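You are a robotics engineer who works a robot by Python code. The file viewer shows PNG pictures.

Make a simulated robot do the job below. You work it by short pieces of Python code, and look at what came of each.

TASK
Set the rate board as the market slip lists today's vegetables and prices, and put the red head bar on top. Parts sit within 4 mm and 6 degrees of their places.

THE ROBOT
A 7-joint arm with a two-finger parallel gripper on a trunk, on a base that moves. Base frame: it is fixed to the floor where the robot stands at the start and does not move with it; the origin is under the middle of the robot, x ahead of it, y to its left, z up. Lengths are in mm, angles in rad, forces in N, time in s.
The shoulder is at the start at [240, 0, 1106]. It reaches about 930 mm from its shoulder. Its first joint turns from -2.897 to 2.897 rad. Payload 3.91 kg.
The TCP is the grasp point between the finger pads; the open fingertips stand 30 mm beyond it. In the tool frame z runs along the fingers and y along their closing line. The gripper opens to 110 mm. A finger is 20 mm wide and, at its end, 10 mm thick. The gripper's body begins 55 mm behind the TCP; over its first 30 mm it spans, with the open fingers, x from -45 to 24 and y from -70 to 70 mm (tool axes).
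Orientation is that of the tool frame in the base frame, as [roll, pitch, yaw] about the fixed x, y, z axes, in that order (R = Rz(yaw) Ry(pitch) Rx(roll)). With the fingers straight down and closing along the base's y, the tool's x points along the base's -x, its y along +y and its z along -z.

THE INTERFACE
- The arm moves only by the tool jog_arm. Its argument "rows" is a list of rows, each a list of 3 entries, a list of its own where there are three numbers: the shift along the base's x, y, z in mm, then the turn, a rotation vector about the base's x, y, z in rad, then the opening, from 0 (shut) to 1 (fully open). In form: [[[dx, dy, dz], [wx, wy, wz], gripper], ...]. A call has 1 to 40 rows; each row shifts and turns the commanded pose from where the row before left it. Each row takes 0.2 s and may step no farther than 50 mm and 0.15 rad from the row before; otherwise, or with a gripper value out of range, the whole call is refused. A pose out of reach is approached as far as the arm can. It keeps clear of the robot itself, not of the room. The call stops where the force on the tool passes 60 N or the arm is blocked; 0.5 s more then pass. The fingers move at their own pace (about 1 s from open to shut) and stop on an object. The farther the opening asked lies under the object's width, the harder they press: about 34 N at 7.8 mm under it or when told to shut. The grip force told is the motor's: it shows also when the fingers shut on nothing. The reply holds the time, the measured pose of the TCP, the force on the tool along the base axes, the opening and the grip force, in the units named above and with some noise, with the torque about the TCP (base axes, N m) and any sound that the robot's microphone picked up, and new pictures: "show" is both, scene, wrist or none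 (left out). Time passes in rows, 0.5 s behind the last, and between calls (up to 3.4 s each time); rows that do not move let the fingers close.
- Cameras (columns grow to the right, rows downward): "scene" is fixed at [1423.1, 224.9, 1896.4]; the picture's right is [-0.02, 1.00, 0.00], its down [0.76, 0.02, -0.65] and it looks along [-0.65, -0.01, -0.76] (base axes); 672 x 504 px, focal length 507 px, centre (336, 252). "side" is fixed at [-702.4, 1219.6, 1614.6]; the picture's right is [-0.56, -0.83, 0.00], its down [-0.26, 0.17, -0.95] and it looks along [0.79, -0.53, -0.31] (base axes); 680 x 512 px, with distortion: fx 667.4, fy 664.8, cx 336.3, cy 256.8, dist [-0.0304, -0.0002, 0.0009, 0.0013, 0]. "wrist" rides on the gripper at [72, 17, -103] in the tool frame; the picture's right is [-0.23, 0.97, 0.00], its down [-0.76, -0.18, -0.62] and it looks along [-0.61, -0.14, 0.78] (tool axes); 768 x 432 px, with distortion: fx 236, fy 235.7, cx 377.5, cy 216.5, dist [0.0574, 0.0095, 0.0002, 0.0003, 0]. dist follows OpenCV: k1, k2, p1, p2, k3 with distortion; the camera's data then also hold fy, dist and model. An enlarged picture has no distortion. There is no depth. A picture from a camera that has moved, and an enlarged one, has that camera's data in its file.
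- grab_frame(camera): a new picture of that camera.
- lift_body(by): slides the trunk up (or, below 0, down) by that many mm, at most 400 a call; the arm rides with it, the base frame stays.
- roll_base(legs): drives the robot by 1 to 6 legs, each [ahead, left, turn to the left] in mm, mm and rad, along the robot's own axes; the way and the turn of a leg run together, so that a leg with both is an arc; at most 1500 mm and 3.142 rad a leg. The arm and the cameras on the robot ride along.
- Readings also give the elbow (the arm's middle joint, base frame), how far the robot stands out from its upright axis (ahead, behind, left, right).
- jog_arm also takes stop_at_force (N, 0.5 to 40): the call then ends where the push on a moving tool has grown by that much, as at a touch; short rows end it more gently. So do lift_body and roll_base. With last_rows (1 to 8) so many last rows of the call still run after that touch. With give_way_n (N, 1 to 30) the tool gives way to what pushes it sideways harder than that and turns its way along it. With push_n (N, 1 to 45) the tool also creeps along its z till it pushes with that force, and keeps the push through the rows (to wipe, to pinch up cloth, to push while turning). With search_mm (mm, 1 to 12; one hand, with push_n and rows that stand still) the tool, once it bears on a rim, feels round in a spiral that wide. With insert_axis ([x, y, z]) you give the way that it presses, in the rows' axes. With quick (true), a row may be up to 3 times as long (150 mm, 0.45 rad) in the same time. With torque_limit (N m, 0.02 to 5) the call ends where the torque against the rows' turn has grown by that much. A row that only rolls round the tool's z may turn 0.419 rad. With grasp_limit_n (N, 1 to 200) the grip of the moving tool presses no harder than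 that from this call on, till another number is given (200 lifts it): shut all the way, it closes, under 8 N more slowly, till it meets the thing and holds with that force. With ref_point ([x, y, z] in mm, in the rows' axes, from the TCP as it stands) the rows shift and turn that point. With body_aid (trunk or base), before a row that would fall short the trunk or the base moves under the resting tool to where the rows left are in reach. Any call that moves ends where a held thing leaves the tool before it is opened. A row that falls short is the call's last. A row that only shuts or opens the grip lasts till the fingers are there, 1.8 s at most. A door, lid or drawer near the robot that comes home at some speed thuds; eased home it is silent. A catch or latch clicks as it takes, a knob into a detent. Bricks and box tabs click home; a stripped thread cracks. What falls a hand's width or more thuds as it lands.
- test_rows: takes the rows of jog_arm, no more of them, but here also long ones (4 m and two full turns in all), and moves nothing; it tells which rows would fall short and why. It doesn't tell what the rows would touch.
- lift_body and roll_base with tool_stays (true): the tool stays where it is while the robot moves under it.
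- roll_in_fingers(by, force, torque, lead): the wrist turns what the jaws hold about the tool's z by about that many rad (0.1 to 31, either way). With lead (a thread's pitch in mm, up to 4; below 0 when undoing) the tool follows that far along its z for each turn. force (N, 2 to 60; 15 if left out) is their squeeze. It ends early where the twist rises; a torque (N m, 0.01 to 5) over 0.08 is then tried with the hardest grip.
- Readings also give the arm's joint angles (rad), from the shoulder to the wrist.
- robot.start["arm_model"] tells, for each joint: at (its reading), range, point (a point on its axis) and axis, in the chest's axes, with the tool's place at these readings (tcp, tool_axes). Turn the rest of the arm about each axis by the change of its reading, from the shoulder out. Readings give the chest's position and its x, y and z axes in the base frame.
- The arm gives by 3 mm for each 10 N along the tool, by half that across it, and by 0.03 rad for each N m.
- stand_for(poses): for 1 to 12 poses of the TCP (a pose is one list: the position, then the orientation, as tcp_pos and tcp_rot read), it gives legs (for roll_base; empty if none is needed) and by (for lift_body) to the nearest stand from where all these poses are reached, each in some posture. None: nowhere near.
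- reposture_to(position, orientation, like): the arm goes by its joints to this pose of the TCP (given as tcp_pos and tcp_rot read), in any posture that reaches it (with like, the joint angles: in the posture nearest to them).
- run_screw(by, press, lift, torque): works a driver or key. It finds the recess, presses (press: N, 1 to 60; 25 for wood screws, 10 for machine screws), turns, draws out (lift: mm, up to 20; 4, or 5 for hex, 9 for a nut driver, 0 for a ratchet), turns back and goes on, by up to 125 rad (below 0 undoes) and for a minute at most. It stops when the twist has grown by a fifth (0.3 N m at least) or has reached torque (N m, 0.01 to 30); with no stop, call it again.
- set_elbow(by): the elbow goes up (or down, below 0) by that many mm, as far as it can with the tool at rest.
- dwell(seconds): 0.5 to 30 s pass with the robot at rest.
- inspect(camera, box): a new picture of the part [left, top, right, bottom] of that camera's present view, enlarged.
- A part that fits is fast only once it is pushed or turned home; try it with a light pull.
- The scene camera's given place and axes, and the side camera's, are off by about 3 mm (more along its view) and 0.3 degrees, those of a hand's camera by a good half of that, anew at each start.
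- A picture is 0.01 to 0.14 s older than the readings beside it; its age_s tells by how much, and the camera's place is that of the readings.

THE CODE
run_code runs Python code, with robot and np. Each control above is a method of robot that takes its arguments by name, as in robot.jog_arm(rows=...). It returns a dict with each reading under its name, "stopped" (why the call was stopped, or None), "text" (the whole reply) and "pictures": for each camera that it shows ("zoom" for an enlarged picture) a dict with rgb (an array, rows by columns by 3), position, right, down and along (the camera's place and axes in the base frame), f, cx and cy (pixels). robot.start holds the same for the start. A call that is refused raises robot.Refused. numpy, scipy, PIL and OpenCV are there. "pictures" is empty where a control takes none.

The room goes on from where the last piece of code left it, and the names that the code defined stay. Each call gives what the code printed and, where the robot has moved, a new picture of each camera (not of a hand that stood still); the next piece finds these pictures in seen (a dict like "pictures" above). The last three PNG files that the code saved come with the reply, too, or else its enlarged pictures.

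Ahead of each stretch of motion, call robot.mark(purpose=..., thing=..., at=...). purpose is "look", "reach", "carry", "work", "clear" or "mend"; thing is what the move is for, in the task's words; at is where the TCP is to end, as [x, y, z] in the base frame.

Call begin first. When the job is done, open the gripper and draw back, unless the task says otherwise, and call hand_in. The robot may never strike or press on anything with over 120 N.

Request:
begin()

```text
The code runs in /workdir/runs/start0.
time_s: 0.0
tcp_pos: [517.1, 144.9, 1232.8]
tcp_rot: [3.14, 0.0, -3.141]
wrist_force: [-0.1, -0.8, 0.2]
ft_torque: [-0.03, 0.01, 0.0]
finger_gap: 110.0
gripper_force: 0.1
joint angles: [0.73, 2.049, -0.874, 1.977, -0.812, 1.918, -1.578]
elbow: [490.1, -184.6, 1293.3]
trunk travel left (down, up): [-621.0, 61.0]
robot x, y, heading: [-1.6, 0.4, 0.006]
stands out: [577.0, 340.0, 340.0, 340.0]
chest position: [140.4, 0.6, 1105.7]
chest axes: [[1.0, 0.0, 0.0], [0.0, 1.0, 0.0], [0.0, 0.0, 1.0]]
at 0 s; pictures: scene, wrist, side
```

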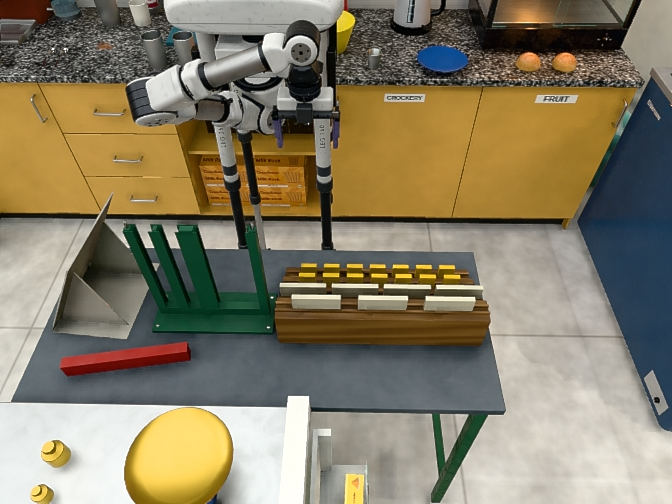

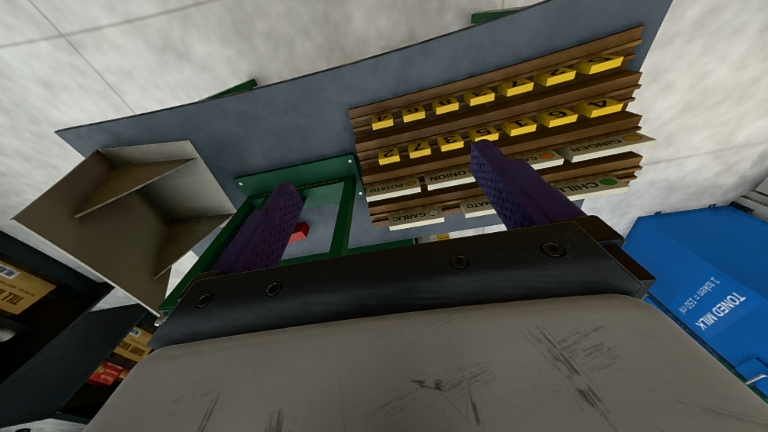

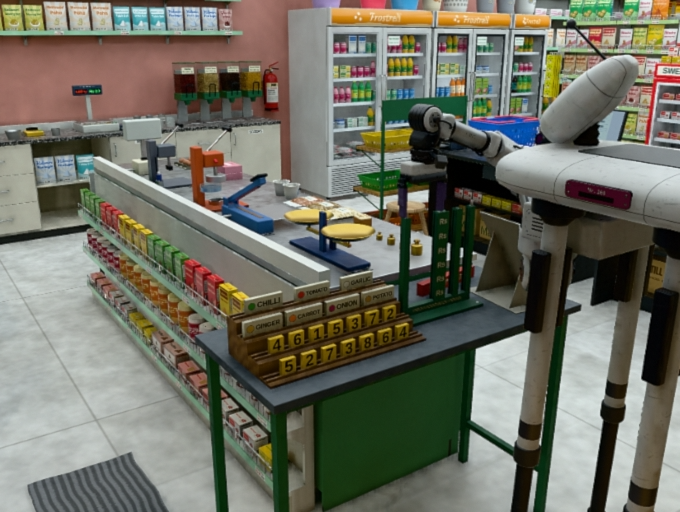

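```python
from PIL import Image
print(robot.start.keys())
print(robot.start['arm_model'])
def save(p,name):
    Image.fromarray(p['rgb'].astype(np.uint8)).save(name)
for k,p in robot.start['pictures'].items():
    print(k,{a:b for a,b in p.items() if a!='rgb'})
z1=robot.inspect(camera='side',box=[380,180,540,330])['pictures']['zoom'];save(z1,'z1.png')
z2=robot.inspect(camera='side',box=[220,255,430,400])['pictures']['zoom'];save(z2,'z2.png')
z3=robot.inspect(camera='scene',box=[100,205,290,345])['pictures']['zoom'];save(z3,'z3.png')
print({a:b for a,b in z1.items() if a!='rgb'},z1['rgb'].shape)
```

```text
dict_keys(['stopped', 'text', 'time_s', 'tcp_pos', 'tcp_rot', 'wrist_force', 'ft_torque', 'finger_gap', 'gripper_force', 'joint angles', 'elbow', 'trunk travel left (down, up)', 'robot x, y, heading', 'stands out', 'chest position', 'chest axes', 'pictures', 'arm_model'])
{'at': [0.72955, 2.04902, -0.87476, 1.97746, -0.81071, 1.91847, -1.57725], 'range': [[-2.86234, 2.86234], [-1.15192, 2.16421], [-2.56563, 2.56563], [0.03491, 2.56563], [-2.86234, 2.86234], [-2.00713, 2.00713], [-3.00197, 3.00197]], 'point': [[100.0, 0.0, 100.0], [100.0, 0.0, 0.0], [171.5, -63.9, 49.7], [348.6, -185.9, 185.7], [374.7, -86.1, 247.9], [376.2, 144.1, 331.3], [376.2, 144.1, 261.3]], 'axis': [[0.0, 0.0, -1.0], [-0.6665, -0.7455, 0.0], [0.6619, -0.5918, 0.4602], [-0.6906, -0.2427, 0.6813], [0.0059, 0.9401, 0.3408], [-1.0, 0.0064, -0.0002], [0.0002, 0.0002, -1.0]], 'slides': [False, False, False, False, False, False, False], 'tcp': [376.2, 144.1, 126.3], 'tool_axes': [[-1.0, -0.0001, -0.0002], [-0.0001, 1.0, 0.0002], [0.0002, 0.0002, -1.0]]}
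scene {'position': array([1423.1,  224.9, 1896.4]), 'right': array([-0.0206,  0.9998,  0.    ]), 'down': array([ 0.7569,  0.0156, -0.6533]), 'along': array([-0.6532, -0.0135, -0.7571]), 'f': 507.3, 'cx': 336.0, 'cy': 252.0, 'age_s': 0.102}
wrist {'position': array([ 443.7,  159.5, 1337.4]), 'right': array([ 2.265e-01,  9.740e-01, -9.000e-04]), 'down': array([ 0.7608, -0.1763,  0.6246]), 'along': array([ 0.6082, -0.1421, -0.781 ]), 'f': 236.0, 'cx': 377.5, 'cy': 216.5, 'fy': 235.7, 'dist': array([0.0574, 0.0095, 0.0002, 0.0003, 0.    ]), 'model': 'radial', 'age_s': 0.023}
side {'position': array([-702.4, 1219.6, 1614.6]), 'right': array([-0.5595, -0.8288,  0.    ]), 'down': array([-0.2553,  0.1724, -0.9514]), 'along': array([ 0.7885, -0.5323, -0.308 ]), 'f': 667.4, 'cx': 336.3, 'cy': 256.8, 'fy': 664.8, 'dist': array([-0.0304, -0.0002,  0.0009,  0.0013,  0.    ]), 'model': 'radial', 'age_s': 0.093}
{'position': array([-702.4, 1219.6, 1614.6]), 'right': array([-0.5595, -0.8288,  0.    ]), 'down': array([-0.2553,  0.1724, -0.9514]), 'along': array([ 0.7885, -0.5323, -0.308 ]), 'f': 2269.5, 'cx': -81.4, 'cy': 263.0, 'age_s': 0.093} (513, 680, 3)
at 0 s; pictures: z1.png, z2.png, z3.png
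```

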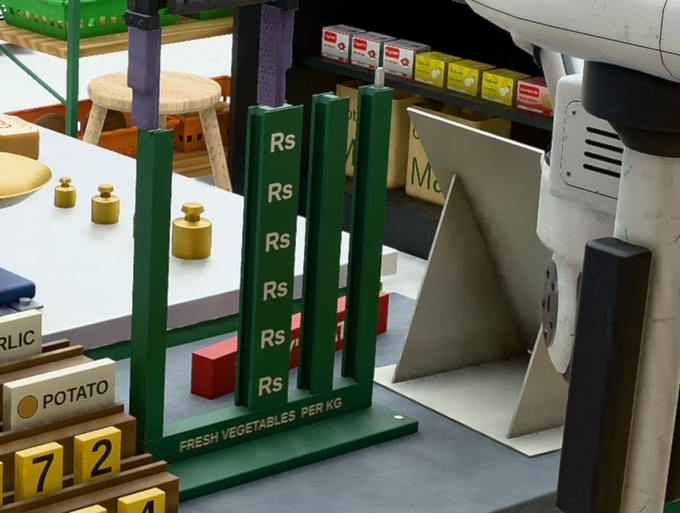

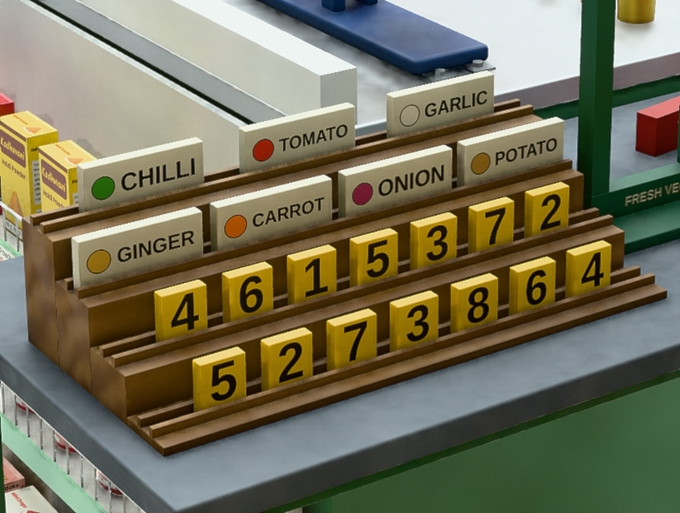

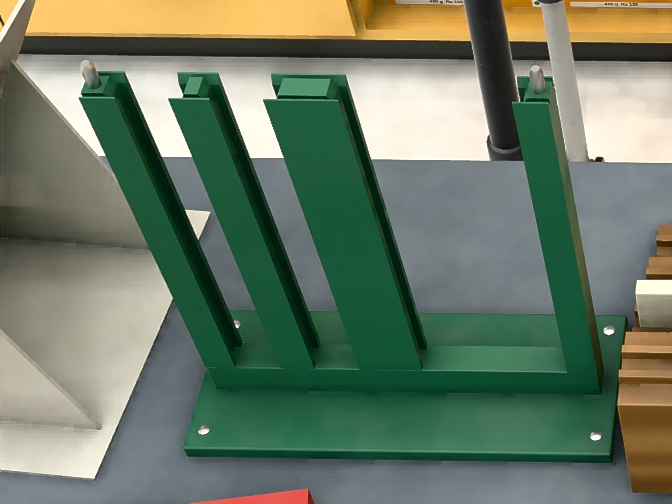

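```python
def zoom(cam,box,name=None):
    p=robot.inspect(camera=cam,box=box)['pictures']['zoom']
    if name: save(p,name)
    return p
zs=zoom('scene',[30,180,230,390],'z1.png')
zs2=zoom('side',[455,195,565,325],'z2.png')
zs3=zoom('wrist',[0,100,270,330],'z3.png')
```

```text
at 0 s; pictures: z1.png, z2.png, z3.png
```

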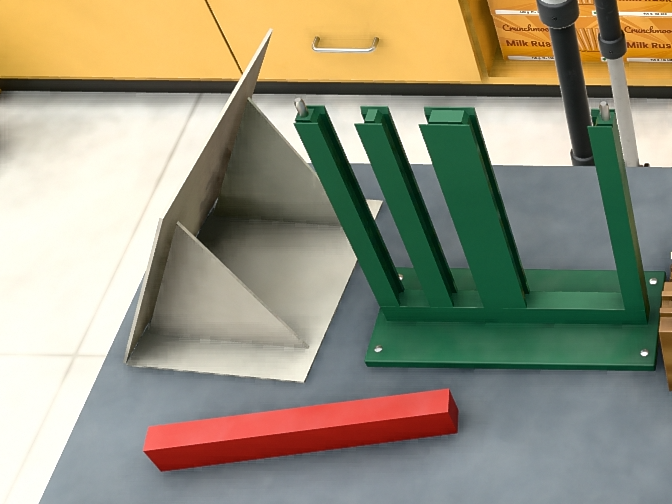

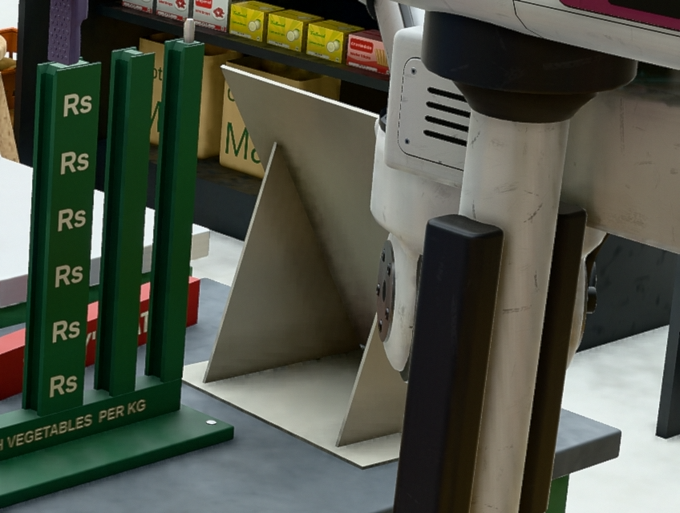

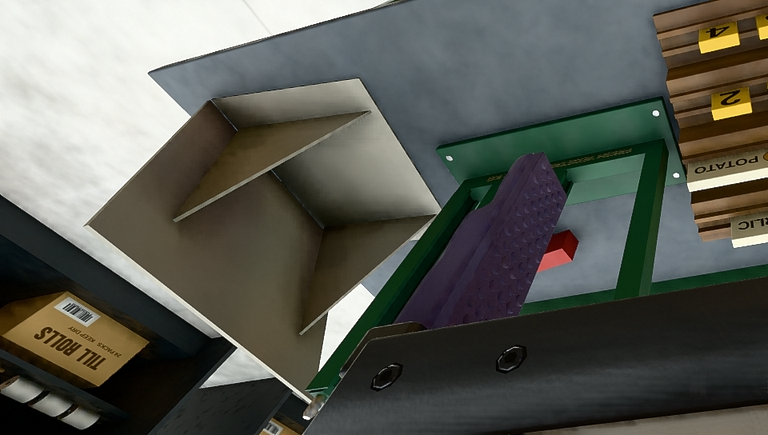

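```python
import cv2
from scipy.spatial.transform import Rotation as Rot
np.set_printoptions(precision=2,suppress=True,linewidth=150)
def ray(p,u,v):
    fx=p['f'];fy=p.get('fy',fx)
    if 'dist' in p and p['dist'] is not None:
        K=np.array([[fx,0,p['cx']],[0,fy,p['cy']],[0,0,1.]])
        x,y=cv2.undistortPointsIter(np.array([[[u,v]]],float),K,np.array(p['dist'],float),None,None,(3,100,1e-9))[0,0]
    else:
        x=(u-p['cx'])/fx;y=(v-p['cy'])/fy
    d=np.array(p['along'])+x*np.array(p['right'])+y*np.array(p['down'])
    return np.array(p['position'],float),d/np.linalg.norm(d)
def proj(p,X):
    X=np.atleast_2d(np.array(X,float))-p['position']
    M=np.linalg.inv(np.array([p['right'],p['down'],p['along']]).T)
    c=X@M.T
    x=c[:,0]/c[:,2];y=c[:,1]/c[:,2]
    if 'dist' in p and p['dist'] is not None:
        k1,k2,p1,p2,k3=p['dist'];r2=x*x+y*y
        s=1+k1*r2+k2*r2**2+k3*r2**3
        x,y=x*s+2*p1*x*y+p2*(r2+2*x*x),y*s+p1*(r2+2*y*y)+2*p2*x*y
    return np.stack([p['f']*x+p['cx'],p.get('fy',p['f'])*y+p['cy']],1)
def onplane(p,u,v,val,ax=2):
    o,d=ray(p,u,v);return o+d*(val-o[ax])/d[ax]
def tri(*obs):
    A=np.zeros((3,3));b=np.zeros(3);rs=[ray(*o) for o in obs]
    for o,d in rs:
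        M=np.eye(3)-np.outer(d,d);A+=M;b+=M@o
    X=np.linalg.solve(A,b)
    return X,[round(float(np.linalg.norm(np.cross(X-o,d))),2) for o,d in rs]
S0=robot.start['pictures']
print('pin -y top',tri((z3,87,63),(z1,379,68)))
print('rs post top front -y',tri((z3,272,73),(z1,303,105)))
print('screw front -y',tri((z3,236,325),(z1,398,417),(zs3,449,158)))
print('screw front +y',tri((z3,609,330),(zs3,656,113)))
print('screw back +y',tri((z3,596,436),(zs3,676,175)))
print('slip top far',tri((zs,161,218),(zs2,223,66)))
print('slip top near',tri((zs,270,30),(zs3,87,225)))
print('slip base near',tri((zs,382,201),(zs2,363,466),(zs3,358,78)))
print('table corner near +y',tri((S0['scene'],473,253),(S0['side'],277,405)))
print('table corner far +y',tri((S0['scene'],505,410),(S0['side'],196,335)))
```

```text
pin -y top (array([ 707.02, -223.64, 1155.09]), [3.3, 3.3])
rs post top front -y (array([ 696.28, -123.03, 1137.61]), [3.26, 3.26])
screw front -y (array([ 661.64, -229.92,  835.16]), [3.75, 3.27, 0.49])
screw front +y (array([662.51,  44.22, 833.99]), [0.94, 0.94])
screw back +y (array([752.28,  43.97, 833.36]), [1.34, 1.34])
slip top far (array([ 781.77, -343.08, 1085.33]), [4.05, 4.05])
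slip top near (array([ 545.15, -321.44, 1082.76]), [1.32, 1.32])
slip base near (array([ 547.65, -280.22,  824.55]), [3.33, 3.53, 0.24])
table corner near +y (array([489.46, 584.27, 821.84]), [4.71, 4.71])
table corner far +y (array([948.65, 585.73, 823.62]), [1.58, 1.58])
at 0 s; pictures: none, as the robot has not moved
```

```python
a1=zoom('scene',[115,205,205,272],'z1.png')
a2=zoom('scene',[220,205,290,257],'z2.png')
a3=zoom('side',[395,190,485,258],'z3.png')
```

```text
at 0 s; pictures: z1.png, z2.png, z3.png
```

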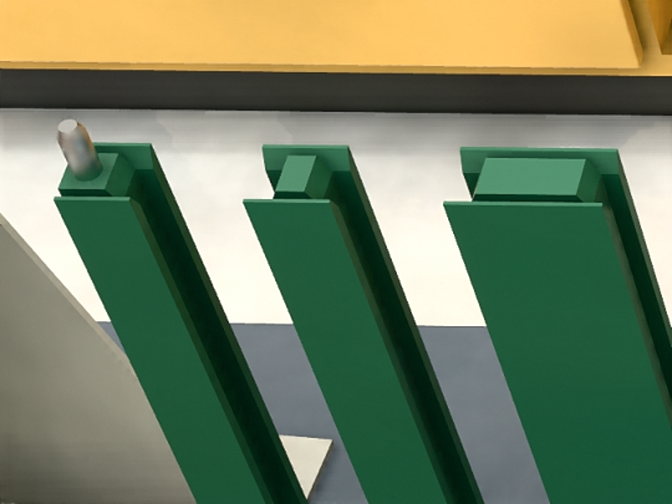

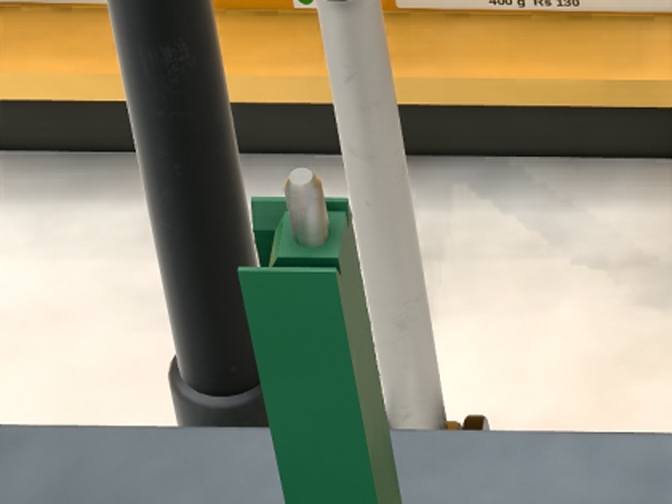

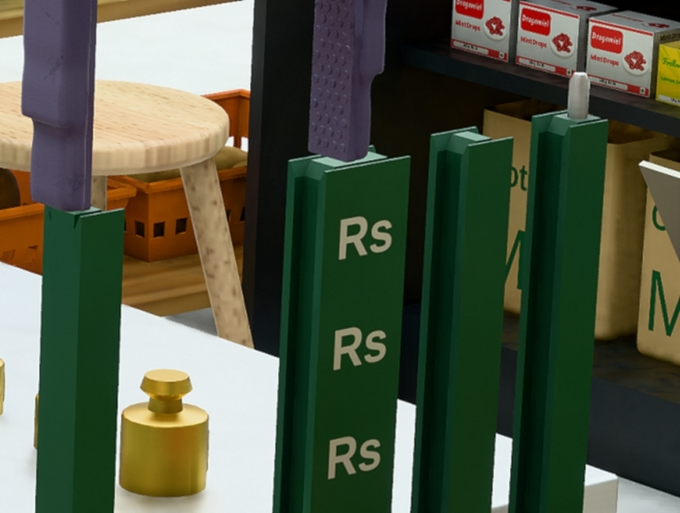

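```python
b1=zoom('scene',[270,250,390,340],'z1.png')
b2=zoom('scene',[380,250,500,340],'z2.png')
b3=zoom('wrist',[340,20,670,230],'z3.png')
```

```text
at 0 s; pictures: z1.png, z2.png, z3.png
```

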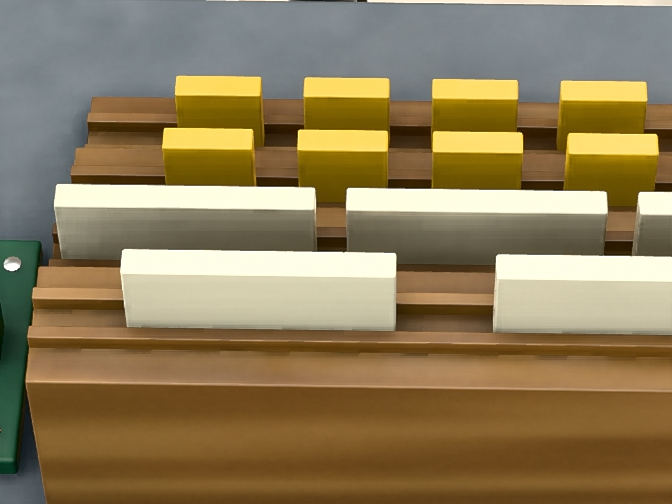

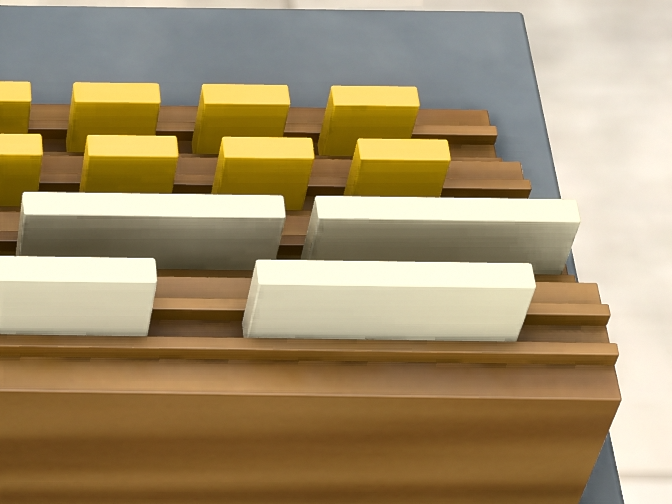

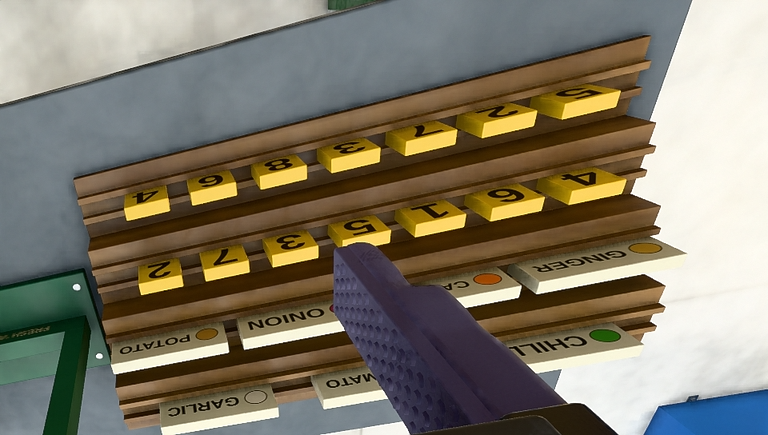

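```python
print('r1 t0 f-',tri((b1,177,76),(b3,126,208),(z2,611,243)))
print('r1 t0 f+',tri((b1,261,77),(b3,169,198),(z2,574,252)))
print('r1 t6 f+',tri((b2,416,87),(b3,620,91),(z2,200,364)))
print('r1 t6 f-',tri((b2,330,86),(b3,560,104),(z2,246,351)))
print('r2 t0 f-',tri((b1,164,128),(b3,139,282),(z2,569,183)))
print('r2 t6 f+',tri((b2,447,140),(b3,627,177),(z2,161,292)))
print('r3 t0 f-',tri((b1,57,184),(b3,112,361),(z2,564,120)))
print('r3 t3 f+',tri((b2,576,200),(b3,686,252),(z2,78,241)))
print('r4 t0 f-',tri((b1,124,250),(b3,162,426),(z2,494,73)))
print('r4 t2 f+',tri((b2,531,263),(b3,642,344),(z2,84,168)))
AM=robot.start['arm_model']
Q0=np.array(AM['at']);RNG=np.array(AM['range']);PT=np.array(AM['point']);AX=np.array(AM['axis']);AX/=np.linalg.norm(AX,axis=1)[:,None]
CH=np.array(robot.start['chest position'])
def fk(q,ch=None):
    ch=CH if ch is None else ch
    R=np.eye(3);t=np.zeros(3);pts=[]
    for i in range(7):
        pts.append(R@PT[i]+t+ch)
        Ri=Rot.from_rotvec(AX[i]*(q[i]-Q0[i])).as_matrix()
        t=R@(PT[i]-Ri@PT[i])+t;R=R@Ri
    return R@np.array(AM['tcp'])+t+ch,R@np.array(AM['tool_axes']).T,np.array(pts)
print(fk(Q0))
def Rdown(yaw): # yaw from start orientation
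    return Rot.from_euler('z',yaw).as_matrix()@np.diag([-1.,1,-1])
from scipy.optimize import least_squares
def ik(p,R,q0,ch=None,w=0.05):
    def f(q):
        P,Rm,_=fk(q,ch)
        return np.r_[(P-p)/10,Rot.from_matrix(Rm@R.T).as_rotvec()*30,w*(q-q0)]
    r=least_squares(f,np.clip(q0,RNG[:,0]+1e-3,RNG[:,1]-1e-3),bounds=(RNG[:,0],RNG[:,1]))
    return r.x,np.linalg.norm(r.fun[:6])
for yaw in [0,-0.5,-1.57,-3.14]:
    r=robot.test_rows(rows=[[[60,-700,0],[0,0,yaw],0.3]])
    print(yaw,r['text'])
```

```text
r1 t0 f- (array([581.96, 116.63, 876.03]), [2.23, 1.32, 3.14])
r1 t0 f+ (array([582.44, 155.79, 877.08]), [2.38, 1.14, 2.78])
r1 t6 f+ (array([582.47, 513.53, 875.99]), [1.32, 0.33, 1.12])
r1 t6 f- (array([582.3 , 473.03, 874.93]), [2.17, 1.76, 0.94])
r2 t0 f- (array([639.23, 116.16, 910.23]), [2.87, 1.76, 3.19])
r2 t6 f+ (array([639.87, 513.49, 911.01]), [1.89, 2.06, 1.98])
r3 t0 f- (array([696.03,  76.96, 942.37]), [2.47, 2.0, 3.2])
r3 t3 f+ (array([697.64, 553.49, 943.19]), [1.32, 1.33, 1.16])
r4 t0 f- (array([754.94, 111.58, 976.82]), [2.51, 1.38, 3.1])
r4 t2 f+ (array([755.57, 518.12, 977.2 ]), [1.67, 1.14, 1.08])
(array([ 516.6,  144.7, 1232. ]), array([[-1., -0.,  0.],
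       [-0.,  1.,  0.],
       [-0.,  0., -1.]]), array([[ 240.4,    0.6, 1205.7],
       [ 240.4,    0.6, 1105.7],
       [ 311.9,  -63.3, 1155.4],
       [ 489. , -185.3, 1291.4],
       [ 515.1,  -85.5, 1353.6],
       [ 516.6,  144.7, 1437. ],
       [ 516.6,  144.7, 1367. ]]))
0 would fall short: row 1 (row 1: the arm would meet the robot's body; short by 406.0 mm and 0.0 rad; the last pose is in reach with the trunk moved by 50.0 mm; with body_aid the robot looks for a place from which the rows are in reach)
-0.5 would fall short: row 1 (row 1: the arm would meet the robot's body; short by 406.0 mm and 0.279 rad; the last pose is in reach with the trunk moved by 50.0 mm; with body_aid the robot looks for a place from which the rows are in reach)
-1.57 would fall short: row 1 (row 1: the arm would meet the robot's body; short by 406.0 mm and 0.908 rad; the last pose is in reach with the trunk moved by 50.0 mm; with body_aid the robot looks for a place from which the rows are in reach)
-3.14 would fall short: row 1 (row 1: the arm would meet the robot's body; short by 411.0 mm and 1.833 rad; the last pose is in reach with the trunk moved by 50.0 mm; with body_aid the robot looks for a place from which the rows are in reach)
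at 0 s; pictures: scene, wrist, side
```

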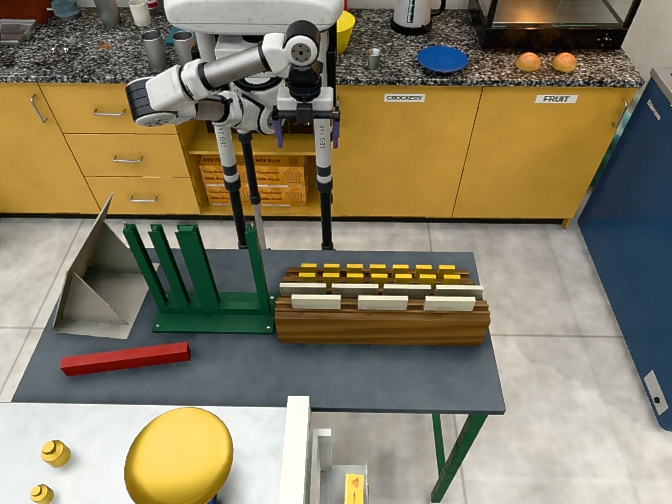

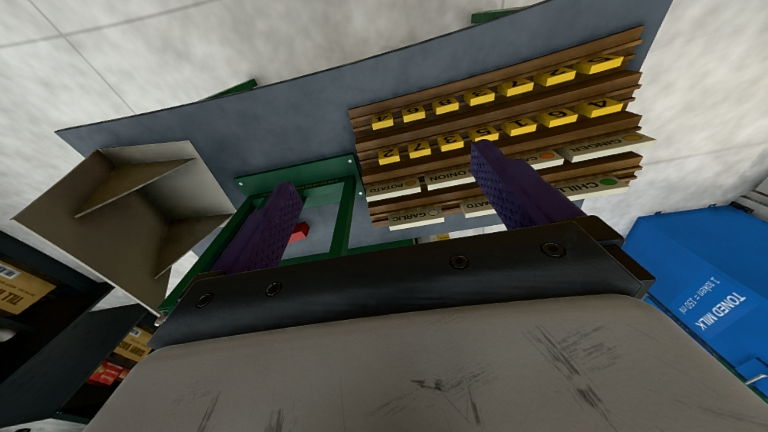

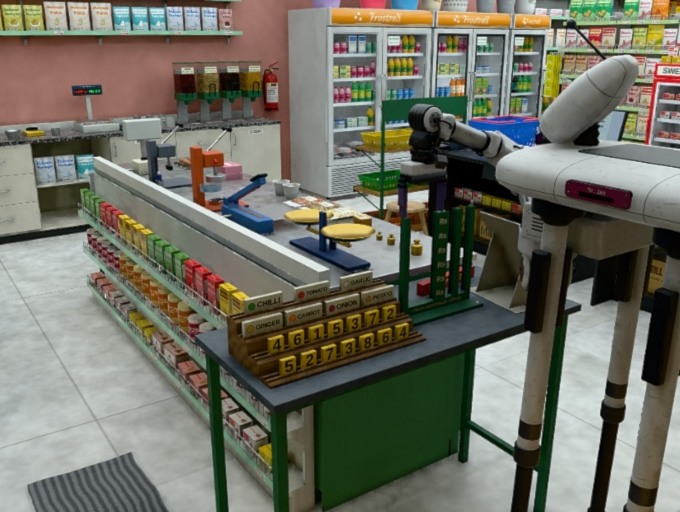

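```python
print('slip bottom',onplane(zs,125,363,824),onplane(zs3,213,98,824))
P0=np.array(robot.start['tcp_pos'])
R0=Rot.from_euler('xyz',robot.start['tcp_rot']).as_matrix()
w=S0['wrist']
CAMT=R0.T@(w['position']-P0);CAMR=R0.T@np.array([w['right'],w['down'],w['along']]).T
print(CAMT,CAMR)
def wcam(P,R):
    M=R@CAMR
    d={k:w[k] for k in ['f','fy','cx','cy','dist']}
    d.update(position=np.array(P)+R@CAMT,right=M[:,0],down=M[:,1],along=M[:,2]);return d
slip=np.array([[545,-321,1083],[782,-343,1085],onplane(zs,125,363,824),onplane(zs3,213,98,824)])
for tgt,yaw in [([620,-500,1233],0),([640,-500,1215],-0.3),([640,-520,1200],-0.5),([600,-520,1200],-0.3)]:
    mid=np.array([740,-170,1233])
    r=robot.test_rows(rows=[[list(mid-P0),[0,0,yaw/2],0.6],[list(np.array(tgt)-mid),[0,0,yaw/2],0.3]])
    print(tgt,yaw,r['text']);print(proj(wcam(tgt,Rdown(yaw)),slip).round().tolist())
    q=Q0
    for s in np.linspace(0,1,6): q,e=ik(P0+(mid-P0)*s,Rdown(yaw*s/2),q)
    for s in np.linspace(0,1,6): q,e=ik(mid+(tgt-mid)*s,Rdown(yaw*(1+s)/2),q)
    print(q,e,fk(q)[2][3])
print(r.keys())
```

```text
slip bottom [ 769.76 -487.35  824.  ] [ 529.86 -464.7   824.  ]
[  73.39   14.81 -104.58] [[-0.23 -0.76 -0.61]
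 [ 0.97 -0.18 -0.14]
 [ 0.   -0.62  0.78]]
[620, -500, 1233] 0 would fall short: row 2 (row 2: joint 6, 7 at its end (1 is at the shoulder); short by 230.0 mm and 0.0 rad; another posture of the arm reaches the last pose; with body_aid the robot looks for a place from which the rows are in reach)
[[628.0, -79.0], [523.0, 214.0], [400.0, 150.0], [389.0, 2.0]]
[ 1.52  1.85 -1.08  1.29 -1.45  2.01 -3.  ] 12.348810824849236 [ 288.86 -338.83 1220.96]
[640, -500, 1215] -0.3 would fall short: row 2 (row 2: joint 6, 7 at its end (1 is at the shoulder); short by 133.0 mm and 0.052 rad; another posture of the arm reaches the last pose; with body_aid the robot looks for a place from which the rows are in reach)
[[668.0, -377.0], [580.0, 165.0], [416.0, 136.0], [363.0, -16.0]]
[ 1.41  1.88 -1.16  1.05 -1.51  2.01 -3.  ] 6.412246907722827 [ 325.07 -329.03 1228.26]
[640, -520, 1200] -0.5 would fall short: row 2 (row 2: joint 6, 7 at its end (1 is at the shoulder); short by 83.0 mm and 0.052 rad; another posture of the arm reaches the last pose; with body_aid the robot looks for a place from which the rows are in reach)
[[822.0, -987.0], [660.0, 109.0], [436.0, 123.0], [357.0, -24.0]]
[ 1.35  1.88 -1.21  0.87 -1.57  2.   -3.  ] 3.986247164471573 [ 346.66 -322.56 1228.67]
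[600, -520, 1200] -0.3 would fall short: row 2 (row 2: joint 6, 7 at its end (1 is at the shoulder); short by 143.0 mm and 0.052 rad; another posture of the arm reaches the last pose; with body_aid the robot looks for a place from which the rows are in reach)
[[744.0, -270.0], [616.0, 192.0], [433.0, 150.0], [388.0, 7.0]]
[ 1.52  1.84 -1.14  1.14 -1.51  2.01 -3.  ] 6.86374448007034 [ 291.38 -340.25 1215.55]
dict_keys(['stopped', 'text', 'would fall short', 'pictures'])
at 0 s; pictures: scene, wrist, side
```

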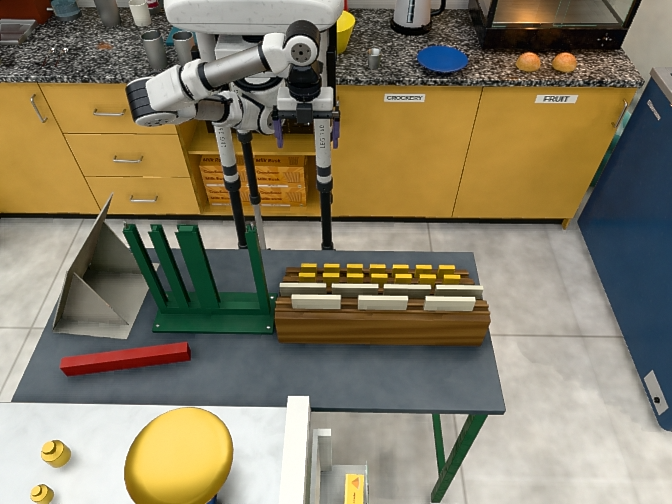

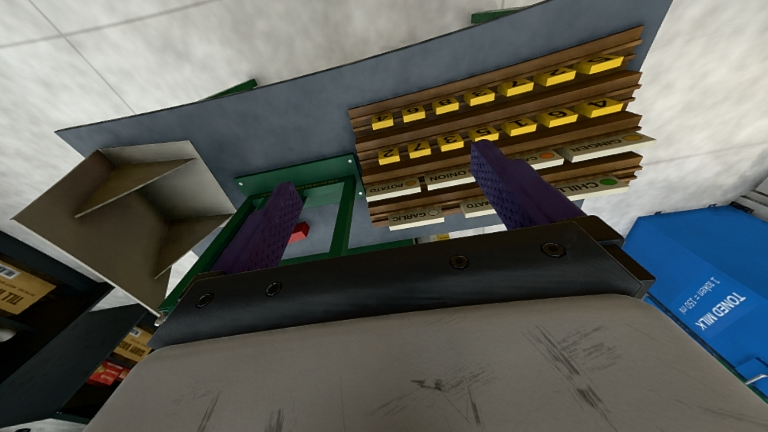

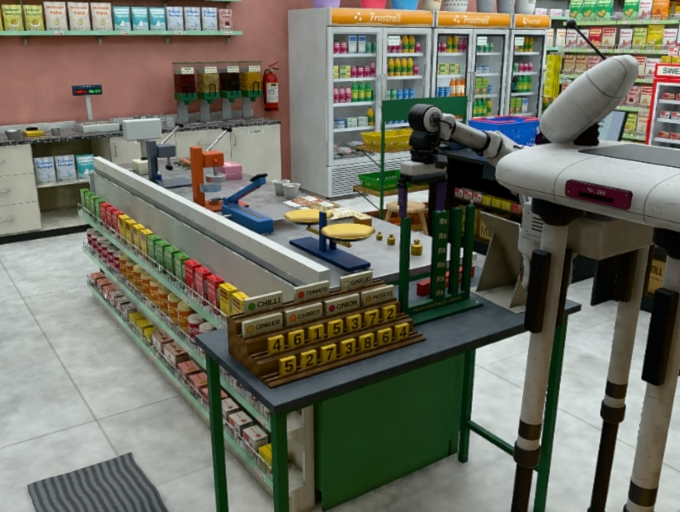

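```python
CH2=CH+[0,0,55]
n=np.cross(slip[1]-slip[0],slip[3]-slip[0]);n/=np.linalg.norm(n);n*=np.sign(n[2]);sc=slip.mean(0);print(n,sc)
inner=sc+(slip-sc)*0.95
res=[]
def visible(px):
    u,v=px.T
    return np.all((u>5)&(u<763)&(v>5)&(v<285-(u-170)*0.16-10))
def fingerfree(c,g):
    grid=np.array([inner[0]*(1-a)*(1-b)+inner[1]*a*(1-b)+inner[2]*a*b+inner[3]*(1-a)*b for a in np.linspace(0,1,7) for b in np.linspace(0,1,7)])
    px=proj(c,grid);c0=wcam([0,0,0],np.eye(3));k=0
    for s in (-1,1):
        box=np.array([[x,s*y,z] for x in(-10,10) for y in (g/2,g/2+14) for z in (30,-55)])
        h=cv2.convexHull(proj(c0,box).astype(np.float32))
        k+=sum(cv2.pointPolygonTest(h,(float(a),float(b)),False)>0 for a,b in px)
    return k
for x in (560,620,680,740):
  for y in (-380,-430,-480,-530):
    for z in (1230,1280):
      for yaw in (-0.3,-0.6,-0.9,-1.2,-1.57,-2.0,-2.5,-3):
        for tx in (0,0.15,0.3):
          for ty in (-0.3,-0.15,0,0.15):
            R=Rot.from_rotvec([tx,ty,0]).as_matrix()@Rdown(yaw);c=wcam([x,y,z],R)
            if np.any((inner-c['position'])@c['along']<50) or not visible(proj(c,inner)): continue
            d=c['position']-sc;cs=d@n/np.linalg.norm(d)
            if cs<0.42: continue
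            res.append((cs,x,y,z,yaw,tx,ty,fingerfree(c,110),fingerfree(c,35)))
print(len(res))
out=[]
for r in res:
    if min(r[7:])>0 or r[2]<-490: continue
    R=Rot.from_rotvec([r[5],r[6],0]).as_matrix()@Rdown(r[4]);W=np.array(r[1:4])-205*R[:,2]
    dist=np.linalg.norm(W-CH2-[100,0,0])
    if dist>700: continue
    q,e=ik(np.array(r[1:4]),R,np.array([1.2,2.0,-1.0,1.1,-1.2,1.9,max(-2.9,-3.6-r[4])]),CH2)
    if e<0.05: out.append((r,q,dist))
for r,q,d in sorted(out,key=lambda a:-a[0][4])[:50]: print(np.array(r),q,round(d))
```

```text
[-0.08 -0.87  0.49] [ 656.65 -404.01  954.  ]
338
[   0.43  560.   -380.   1280.     -0.3     0.3    -0.15    0.      6.  ] [ 1.66  1.86 -1.07  1.31 -1.02  2.01 -2.89] 613
[   0.43  560.   -380.   1280.     -0.3     0.3     0.      0.     13.  ] [ 1.64  2.05 -1.32  1.23 -0.86  2.01 -3.  ] 629
[   0.49  560.   -430.   1230.     -0.3     0.15   -0.15    0.      2.  ] [ 1.67  1.77 -1.08  1.34 -1.27  1.97 -3.  ] 607
[   0.51  560.   -430.   1230.     -0.3     0.3    -0.3     0.      3.  ] [ 1.69  1.68 -0.99  1.32 -1.19  1.93 -2.99] 611
[   0.51  560.   -430.   1280.     -0.3     0.3    -0.3     0.      1.  ] [ 1.64  1.77 -0.95  1.2  -1.17  2.   -3.  ] 634
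[   0.43  620.   -380.   1230.     -0.3     0.3     0.      0.      9.  ] [ 1.48  1.89 -1.27  1.17 -1.05  2.01 -2.93] 640
[   0.43  620.   -380.   1280.     -0.3     0.3    -0.15    0.      1.  ] [ 1.49  1.88 -1.11  1.14 -1.09  2.01 -2.91] 644
[   0.48  560.   -430.   1230.     -0.6     0.3    -0.3     0.      1.  ] [ 1.7   1.7  -1.03  1.32 -1.16  1.91 -2.7 ] 611
[   0.49  560.   -430.   1280.     -0.6     0.3    -0.3     0.      1.  ] [ 1.65  1.79 -0.99  1.2  -1.13  1.98 -2.71] 634
[   0.49  560.   -430.   1280.     -0.6     0.3    -0.15    0.      3.  ] [ 1.63  1.93 -1.2   1.1  -1.01  2.01 -2.79] 650
[   0.51  620.   -430.   1280.     -0.6     0.3     0.      0.      3.  ] [ 1.32  2.16 -1.79  0.75 -0.72  2.01 -3.  ] 696
[   0.46  560.   -430.   1230.     -0.9     0.3    -0.3     0.      1.  ] [ 1.71  1.71 -1.04  1.32 -1.15  1.9  -2.41] 611
[   0.44  560.   -430.   1280.     -0.9     0.15   -0.15    0.      0.  ] [ 1.64  1.89 -1.09  1.22 -1.2   2.01 -2.44] 631
[   0.47  560.   -430.   1280.     -0.9     0.3    -0.3     0.      0.  ] [ 1.66  1.8  -1.    1.2  -1.12  1.97 -2.42] 634
[   0.48  620.   -430.   1280.     -0.9     0.3    -0.15    0.      0.  ] [ 1.44  1.96 -1.26  0.9  -1.06  2.01 -2.52] 679
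[   0.42  560.   -430.   1230.     -1.2     0.15    0.      2.      0.  ] [ 1.63  1.89 -1.24  1.26 -1.19  2.01 -2.15] 624
[   0.42  560.   -430.   1230.     -1.2     0.15    0.15    5.      0.  ] [ 1.58  2.05 -1.49  1.17 -1.05  2.01 -2.24] 639
[   0.46  560.   -430.   1230.     -1.2     0.3    -0.3     0.      2.  ] [ 1.71  1.71 -1.04  1.32 -1.15  1.9  -2.11] 611
[   0.46  560.   -430.   1230.     -1.2     0.3    -0.15    0.      4.  ] [ 1.65  1.78 -1.11  1.24 -1.14  2.   -2.12] 628
[   0.43  560.   -430.   1280.     -1.2     0.15   -0.3     0.      0.  ] [ 1.7   1.82 -1.01  1.31 -1.21  1.91 -2.11] 614
[   0.43  560.   -430.   1280.     -1.2     0.15   -0.15    0.      0.  ] [ 1.64  1.89 -1.09  1.22 -1.2   2.01 -2.14] 631
[   0.43  560.   -430.   1280.     -1.2     0.15    0.      0.      0.  ] [ 1.61  2.05 -1.35  1.12 -1.05  2.01 -2.23] 647
[   0.46  560.   -430.   1280.     -1.2     0.3    -0.3     0.      0.  ] [ 1.66  1.8  -1.    1.2  -1.12  1.97 -2.12] 634
[   0.47  560.   -430.   1280.     -1.2     0.3    -0.15    0.      4.  ] [ 1.63  1.93 -1.2   1.1  -1.01  2.01 -2.19] 650
[   0.46  620.   -430.   1230.     -1.2     0.3    -0.3     0.      0.  ] [ 1.56  1.75 -1.08  1.17 -1.19  1.87 -2.13] 639
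[   0.46  620.   -430.   1230.     -1.2     0.3    -0.15    0.      2.  ] [ 1.48  1.8  -1.15  1.06 -1.2   1.99 -2.15] 657
[   0.46  620.   -430.   1230.     -1.2     0.3     0.      0.      4.  ] [ 1.42  1.96 -1.44  0.93 -1.02  2.01 -2.25] 675
[   0.43  620.   -430.   1280.     -1.2     0.15    0.      0.      0.  ] [ 1.4   2.07 -1.46  0.9  -1.07  2.01 -2.28] 679
[   0.47  620.   -430.   1280.     -1.2     0.3    -0.3     0.      0.  ] [ 1.5   1.84 -1.05  1.03 -1.17  1.94 -2.15] 661
[   0.47  620.   -430.   1280.     -1.2     0.3    -0.15    0.      0.  ] [ 1.44  1.96 -1.26  0.9  -1.06  2.01 -2.22] 679
[   0.47  620.   -430.   1280.     -1.2     0.3     0.      0.      5.  ] [ 1.32  2.16 -1.8   0.75 -0.72  2.01 -2.4 ] 696
[   0.46  680.   -430.   1230.     -1.2     0.3    -0.15    0.      0.  ] [ 1.27  1.84 -1.19  0.79 -1.27  1.99 -2.23] 691
[   0.46  680.   -430.   1280.     -1.2     0.3    -0.3     0.      0.  ] [ 1.31  1.88 -1.11  0.79 -1.24  1.94 -2.22] 692
[   0.46  560.   -430.   1230.     -1.57    0.3    -0.3     0.      3.  ] [ 1.71  1.71 -1.04  1.32 -1.15  1.9  -1.74] 611
[   0.47  560.   -430.   1230.     -1.57    0.3    -0.15    0.      2.  ] [ 1.65  1.78 -1.11  1.24 -1.14  2.   -1.75] 628
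[   0.43  560.   -430.   1280.     -1.57    0.15   -0.3     0.      0.  ] [ 1.7   1.82 -1.01  1.31 -1.21  1.91 -1.74] 614
[   0.47  560.   -430.   1280.     -1.57    0.3    -0.3     0.      2.  ] [ 1.66  1.8  -1.    1.2  -1.12  1.97 -1.75] 634
[   0.47  560.   -430.   1280.     -1.57    0.3    -0.15    0.      1.  ] [ 1.63  1.93 -1.2   1.1  -1.01  2.01 -1.82] 650
[   0.47  560.   -430.   1280.     -1.57    0.3     0.      1.      0.  ] [ 1.57  2.12 -1.54  1.   -0.81  2.01 -1.95] 665
[   0.42  620.   -430.   1230.     -1.57    0.15   -0.3     0.      0.  ] [ 1.59  1.77 -1.1   1.28 -1.28  1.81 -1.73] 619
[   0.47  620.   -430.   1230.     -1.57    0.3    -0.3     0.      1.  ] [ 1.56  1.75 -1.08  1.17 -1.19  1.87 -1.76] 639
[   0.46  620.   -430.   1230.     -1.57    0.3    -0.15    0.      3.  ] [ 1.48  1.8  -1.15  1.06 -1.2   1.99 -1.78] 657
[   0.43  620.   -430.   1280.     -1.57    0.15   -0.3     0.      0.  ] [ 1.54  1.86 -1.07  1.15 -1.25  1.88 -1.76] 642
[   0.43  620.   -430.   1280.     -1.57    0.15   -0.15    0.      0.  ] [ 1.46  1.91 -1.14  1.03 -1.26  2.   -1.8 ] 661
[   0.47  620.   -430.   1280.     -1.57    0.3    -0.3     0.      1.  ] [ 1.5   1.84 -1.05  1.03 -1.17  1.94 -1.78] 661
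[   0.47  620.   -430.   1280.     -1.57    0.3    -0.15    0.      2.  ] [ 1.44  1.96 -1.26  0.9  -1.06  2.01 -1.85] 679
[   0.46  620.   -430.   1280.     -1.57    0.3     0.      0.      2.  ] [ 1.32  2.16 -1.8   0.75 -0.72  2.01 -2.03] 696
[   0.56  620.   -480.   1280.     -1.57    0.3    -0.3     0.      0.  ] [ 1.39  1.88 -1.1   0.72 -1.25  2.   -1.99] 699
[   0.45  680.   -430.   1230.     -1.57    0.3    -0.15    0.      2.  ] [ 1.27  1.84 -1.19  0.79 -1.27  1.99 -1.86] 691
[   0.42  680.   -430.   1280.     -1.57    0.15   -0.3     0.      0.  ] [ 1.36  1.89 -1.13  0.94 -1.3   1.86 -1.81] 674
at 0 s; pictures: none, as the robot has not moved
```

```python
robot.mark(purpose='look',thing='market slip',at=[650,-440,1270])
last=robot.lift_body(by=58)
print(last['text'])
def pose(r): return np.array(r['tcp_pos']),Rot.from_euler('xyz',r['tcp_rot']).as_matrix()
from scipy.interpolate import CubicSpline
def mkrows(Ps,Rs,gs):
    rows=[]
    for i in range(1,len(Ps)):
        rows.append([[float(a) for a in Ps[i]-Ps[i-1]],[float(a) for a in Rot.from_matrix(Rs[i]@Rs[i-1].T).as_rotvec()],float(gs[i])])
    return rows
def slerp(Ra,Rb,s): return Rot.from_rotvec(Rot.from_matrix(Rb@Ra.T).as_rotvec()*s).as_matrix()@Ra
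P,R=pose(last)
Rl=Rot.from_rotvec([0.25,-0.3,0]).as_matrix()@Rdown(-1.25);Pl=np.array([650,-440,1270.])
ctrl=np.array([780,-80,1270.])
N=19;t=np.linspace(0,1,N+1);s=0.5*t+0.5*(3*t**2-2*t**3)
Ps=[(1-a)**2*P+2*a*(1-a)*ctrl+a*a*Pl for a in s];Rs=[slerp(R,Rl,a) for a in s]
rows=mkrows(Ps,Rs,[0.33]*(N+1))
print(max(np.linalg.norm(r[0]) for r in rows),robot.test_rows(rows=rows)['text'])
c=wcam(Pl,Rl);print(proj(c,slip),fingerfree(c,36))
```

```text
time_s: 1.3
tcp_pos: [517.8, 142.6, 1291.2]
tcp_rot: [3.14, 0.0, -3.141]
wrist_force: [-0.6, -0.3, -0.4]
ft_torque: [-0.02, 0.03, 0.0]
finger_gap: 110.0
gripper_force: 0.1
joint angles: [0.731, 2.049, -0.876, 1.977, -0.812, 1.918, -1.58]
elbow: [487.7, -182.5, 1349.4]
trunk travel left (down, up): [-679.0, 3.0]
robot x, y, heading: [-1.6, 0.4, 0.006]
stands out: [578.0, 340.0, 340.0, 340.0]
chest position: [140.5, -0.8, 1164.8]
chest axes: [[1.0, 0.0, -0.0003], [0.0, 1.0, 0.0], [0.0003, 0.0, 1.0]]
39.637800621182514 every row is in reach
[[192.79  -9.71]
 [441.23  62.74]
 [366.97 151.06]
 [252.21 138.38]] 0
at 1 s; pictures: scene, wrist, side
```

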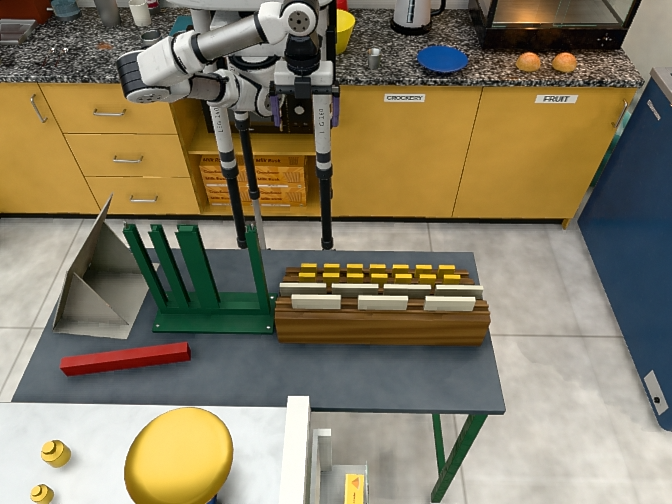

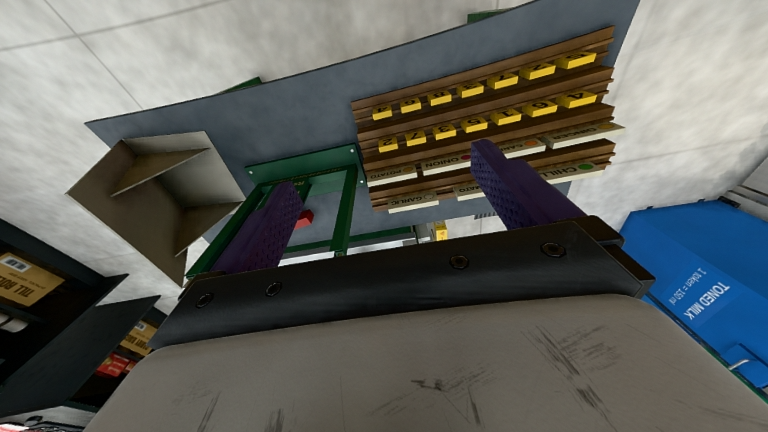

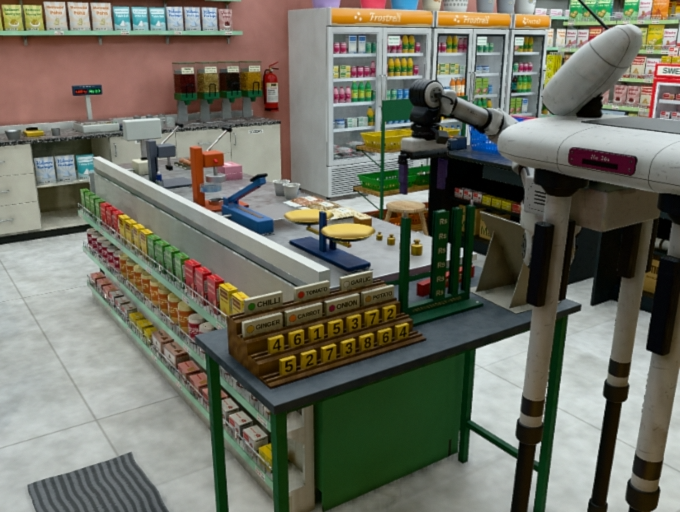

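```python
V={}
V['w1']=robot.grab_frame(camera='wrist')['pictures']['wrist']
V['w1a']=zoom('wrist',[340,70,596,214]);V['w1b']=zoom('wrist',[440,20,696,164]);V['w1c']=zoom('wrist',[150,130,406,274])
last=robot.jog_arm(rows=rows,show='wrist');print(last['text'])
CP,CR=Pl.copy(),Rl.copy()
V['w2']=last['pictures']['wrist']
V['slip']=zoom('wrist',[180,0,460,160],'z1.png')
```

```text
time_s: 5.5
tcp_pos: [647.5, -438.6, 1269.3]
tcp_rot: [2.778, -0.138, 1.919]
wrist_force: [0.2, 0.0, -0.5]
ft_torque: [0.01, 0.0, 0.0]
finger_gap: 35.8
gripper_force: 0.0
joint angles: [1.445, 1.85, -1.122, 0.983, -1.21, 1.89, -2.14]
elbow: [312.1, -335.1, 1277.4]
joints allow a turn about the tool's z of: [2.094, -0.873]
trunk travel left (down, up): [-679.0, 3.0]
robot x, y, heading: [-1.6, 0.4, 0.006]
stands out: [689.0, 340.0, 340.0, 541.0]
chest position: [140.4, -0.2, 1164.7]
chest axes: [[1.0, 0.0, 0.0], [0.0, 1.0, -0.0001], [0.0, 0.0001, 1.0]]
at 5 s; pictures: scene, wrist, side, z1.png
```

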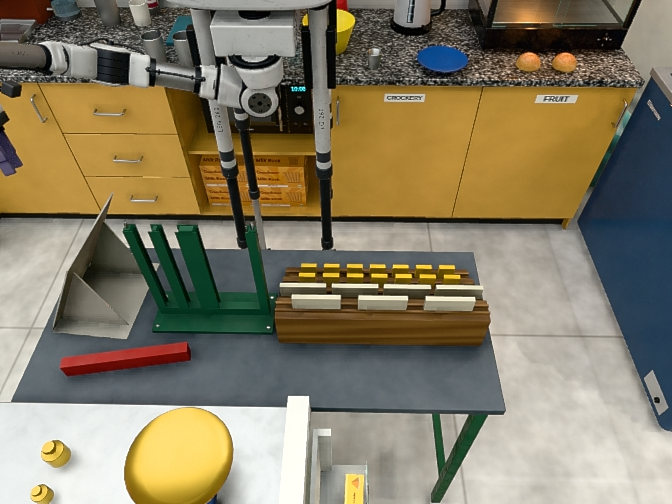

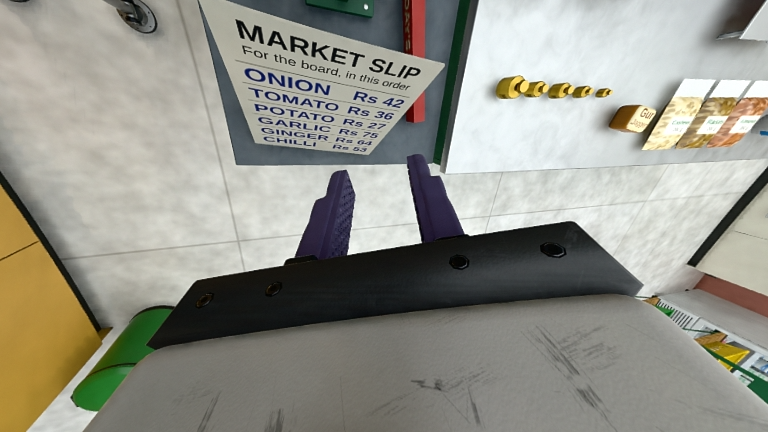

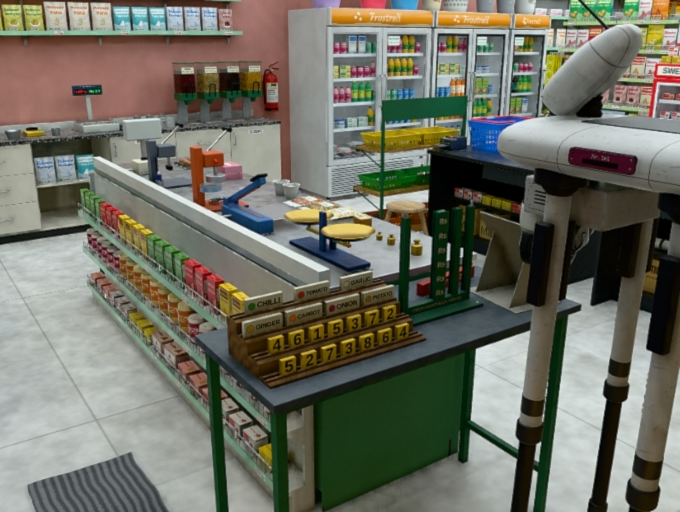

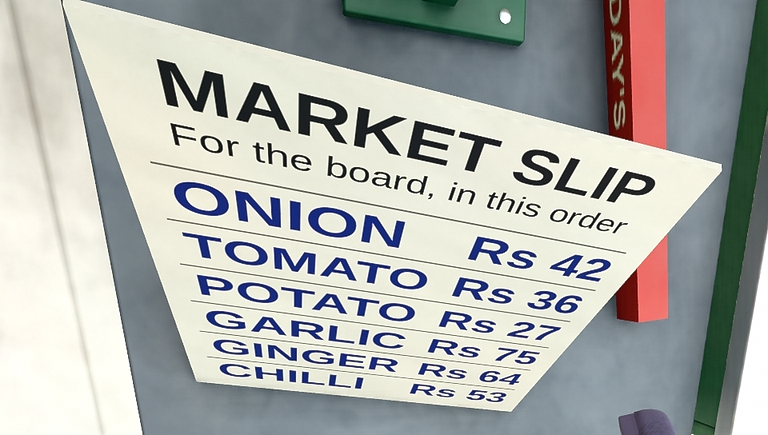

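```python
r=robot.inspect(camera='wrist',box=[240,75,410,165]);save(r['pictures']['zoom'],'z1.png');print(r['text']);print(r.keys())
P,R=pose(last);w2=V['w2']
print(R.T@(w2['position']-P),R.T@np.array([w2['right'],w2['down'],w2['along']]).T)
print(w2['position'],r['pictures']['zoom']['position'],seen['wrist']['position'])
V['w2a']=zoom('wrist',[290,0,450,130],'z2.png')
V['sd_top']=zoom('side',[392,195,482,263],'z3.png')
print(fk(last['joint angles'],np.array(last['chest position']))[0])
```

```text
4.60 times; it has an f, cx and cy of its own
dict_keys(['stopped', 'text', '4.60 times; it has an f, cx and cy of its own', 'pictures'])
[  72.45   17.48 -104.54] [[-0.23 -0.76 -0.61]
 [ 0.97 -0.18 -0.14]
 [ 0.   -0.62  0.78]]
[ 608.3 -391.7 1382.2] [ 608.3 -391.7 1382.2] [ 608.3 -391.7 1382.2]
[ 647.82 -438.83 1268.76]
at 5 s; pictures: z1.png, z2.png, z3.png
```

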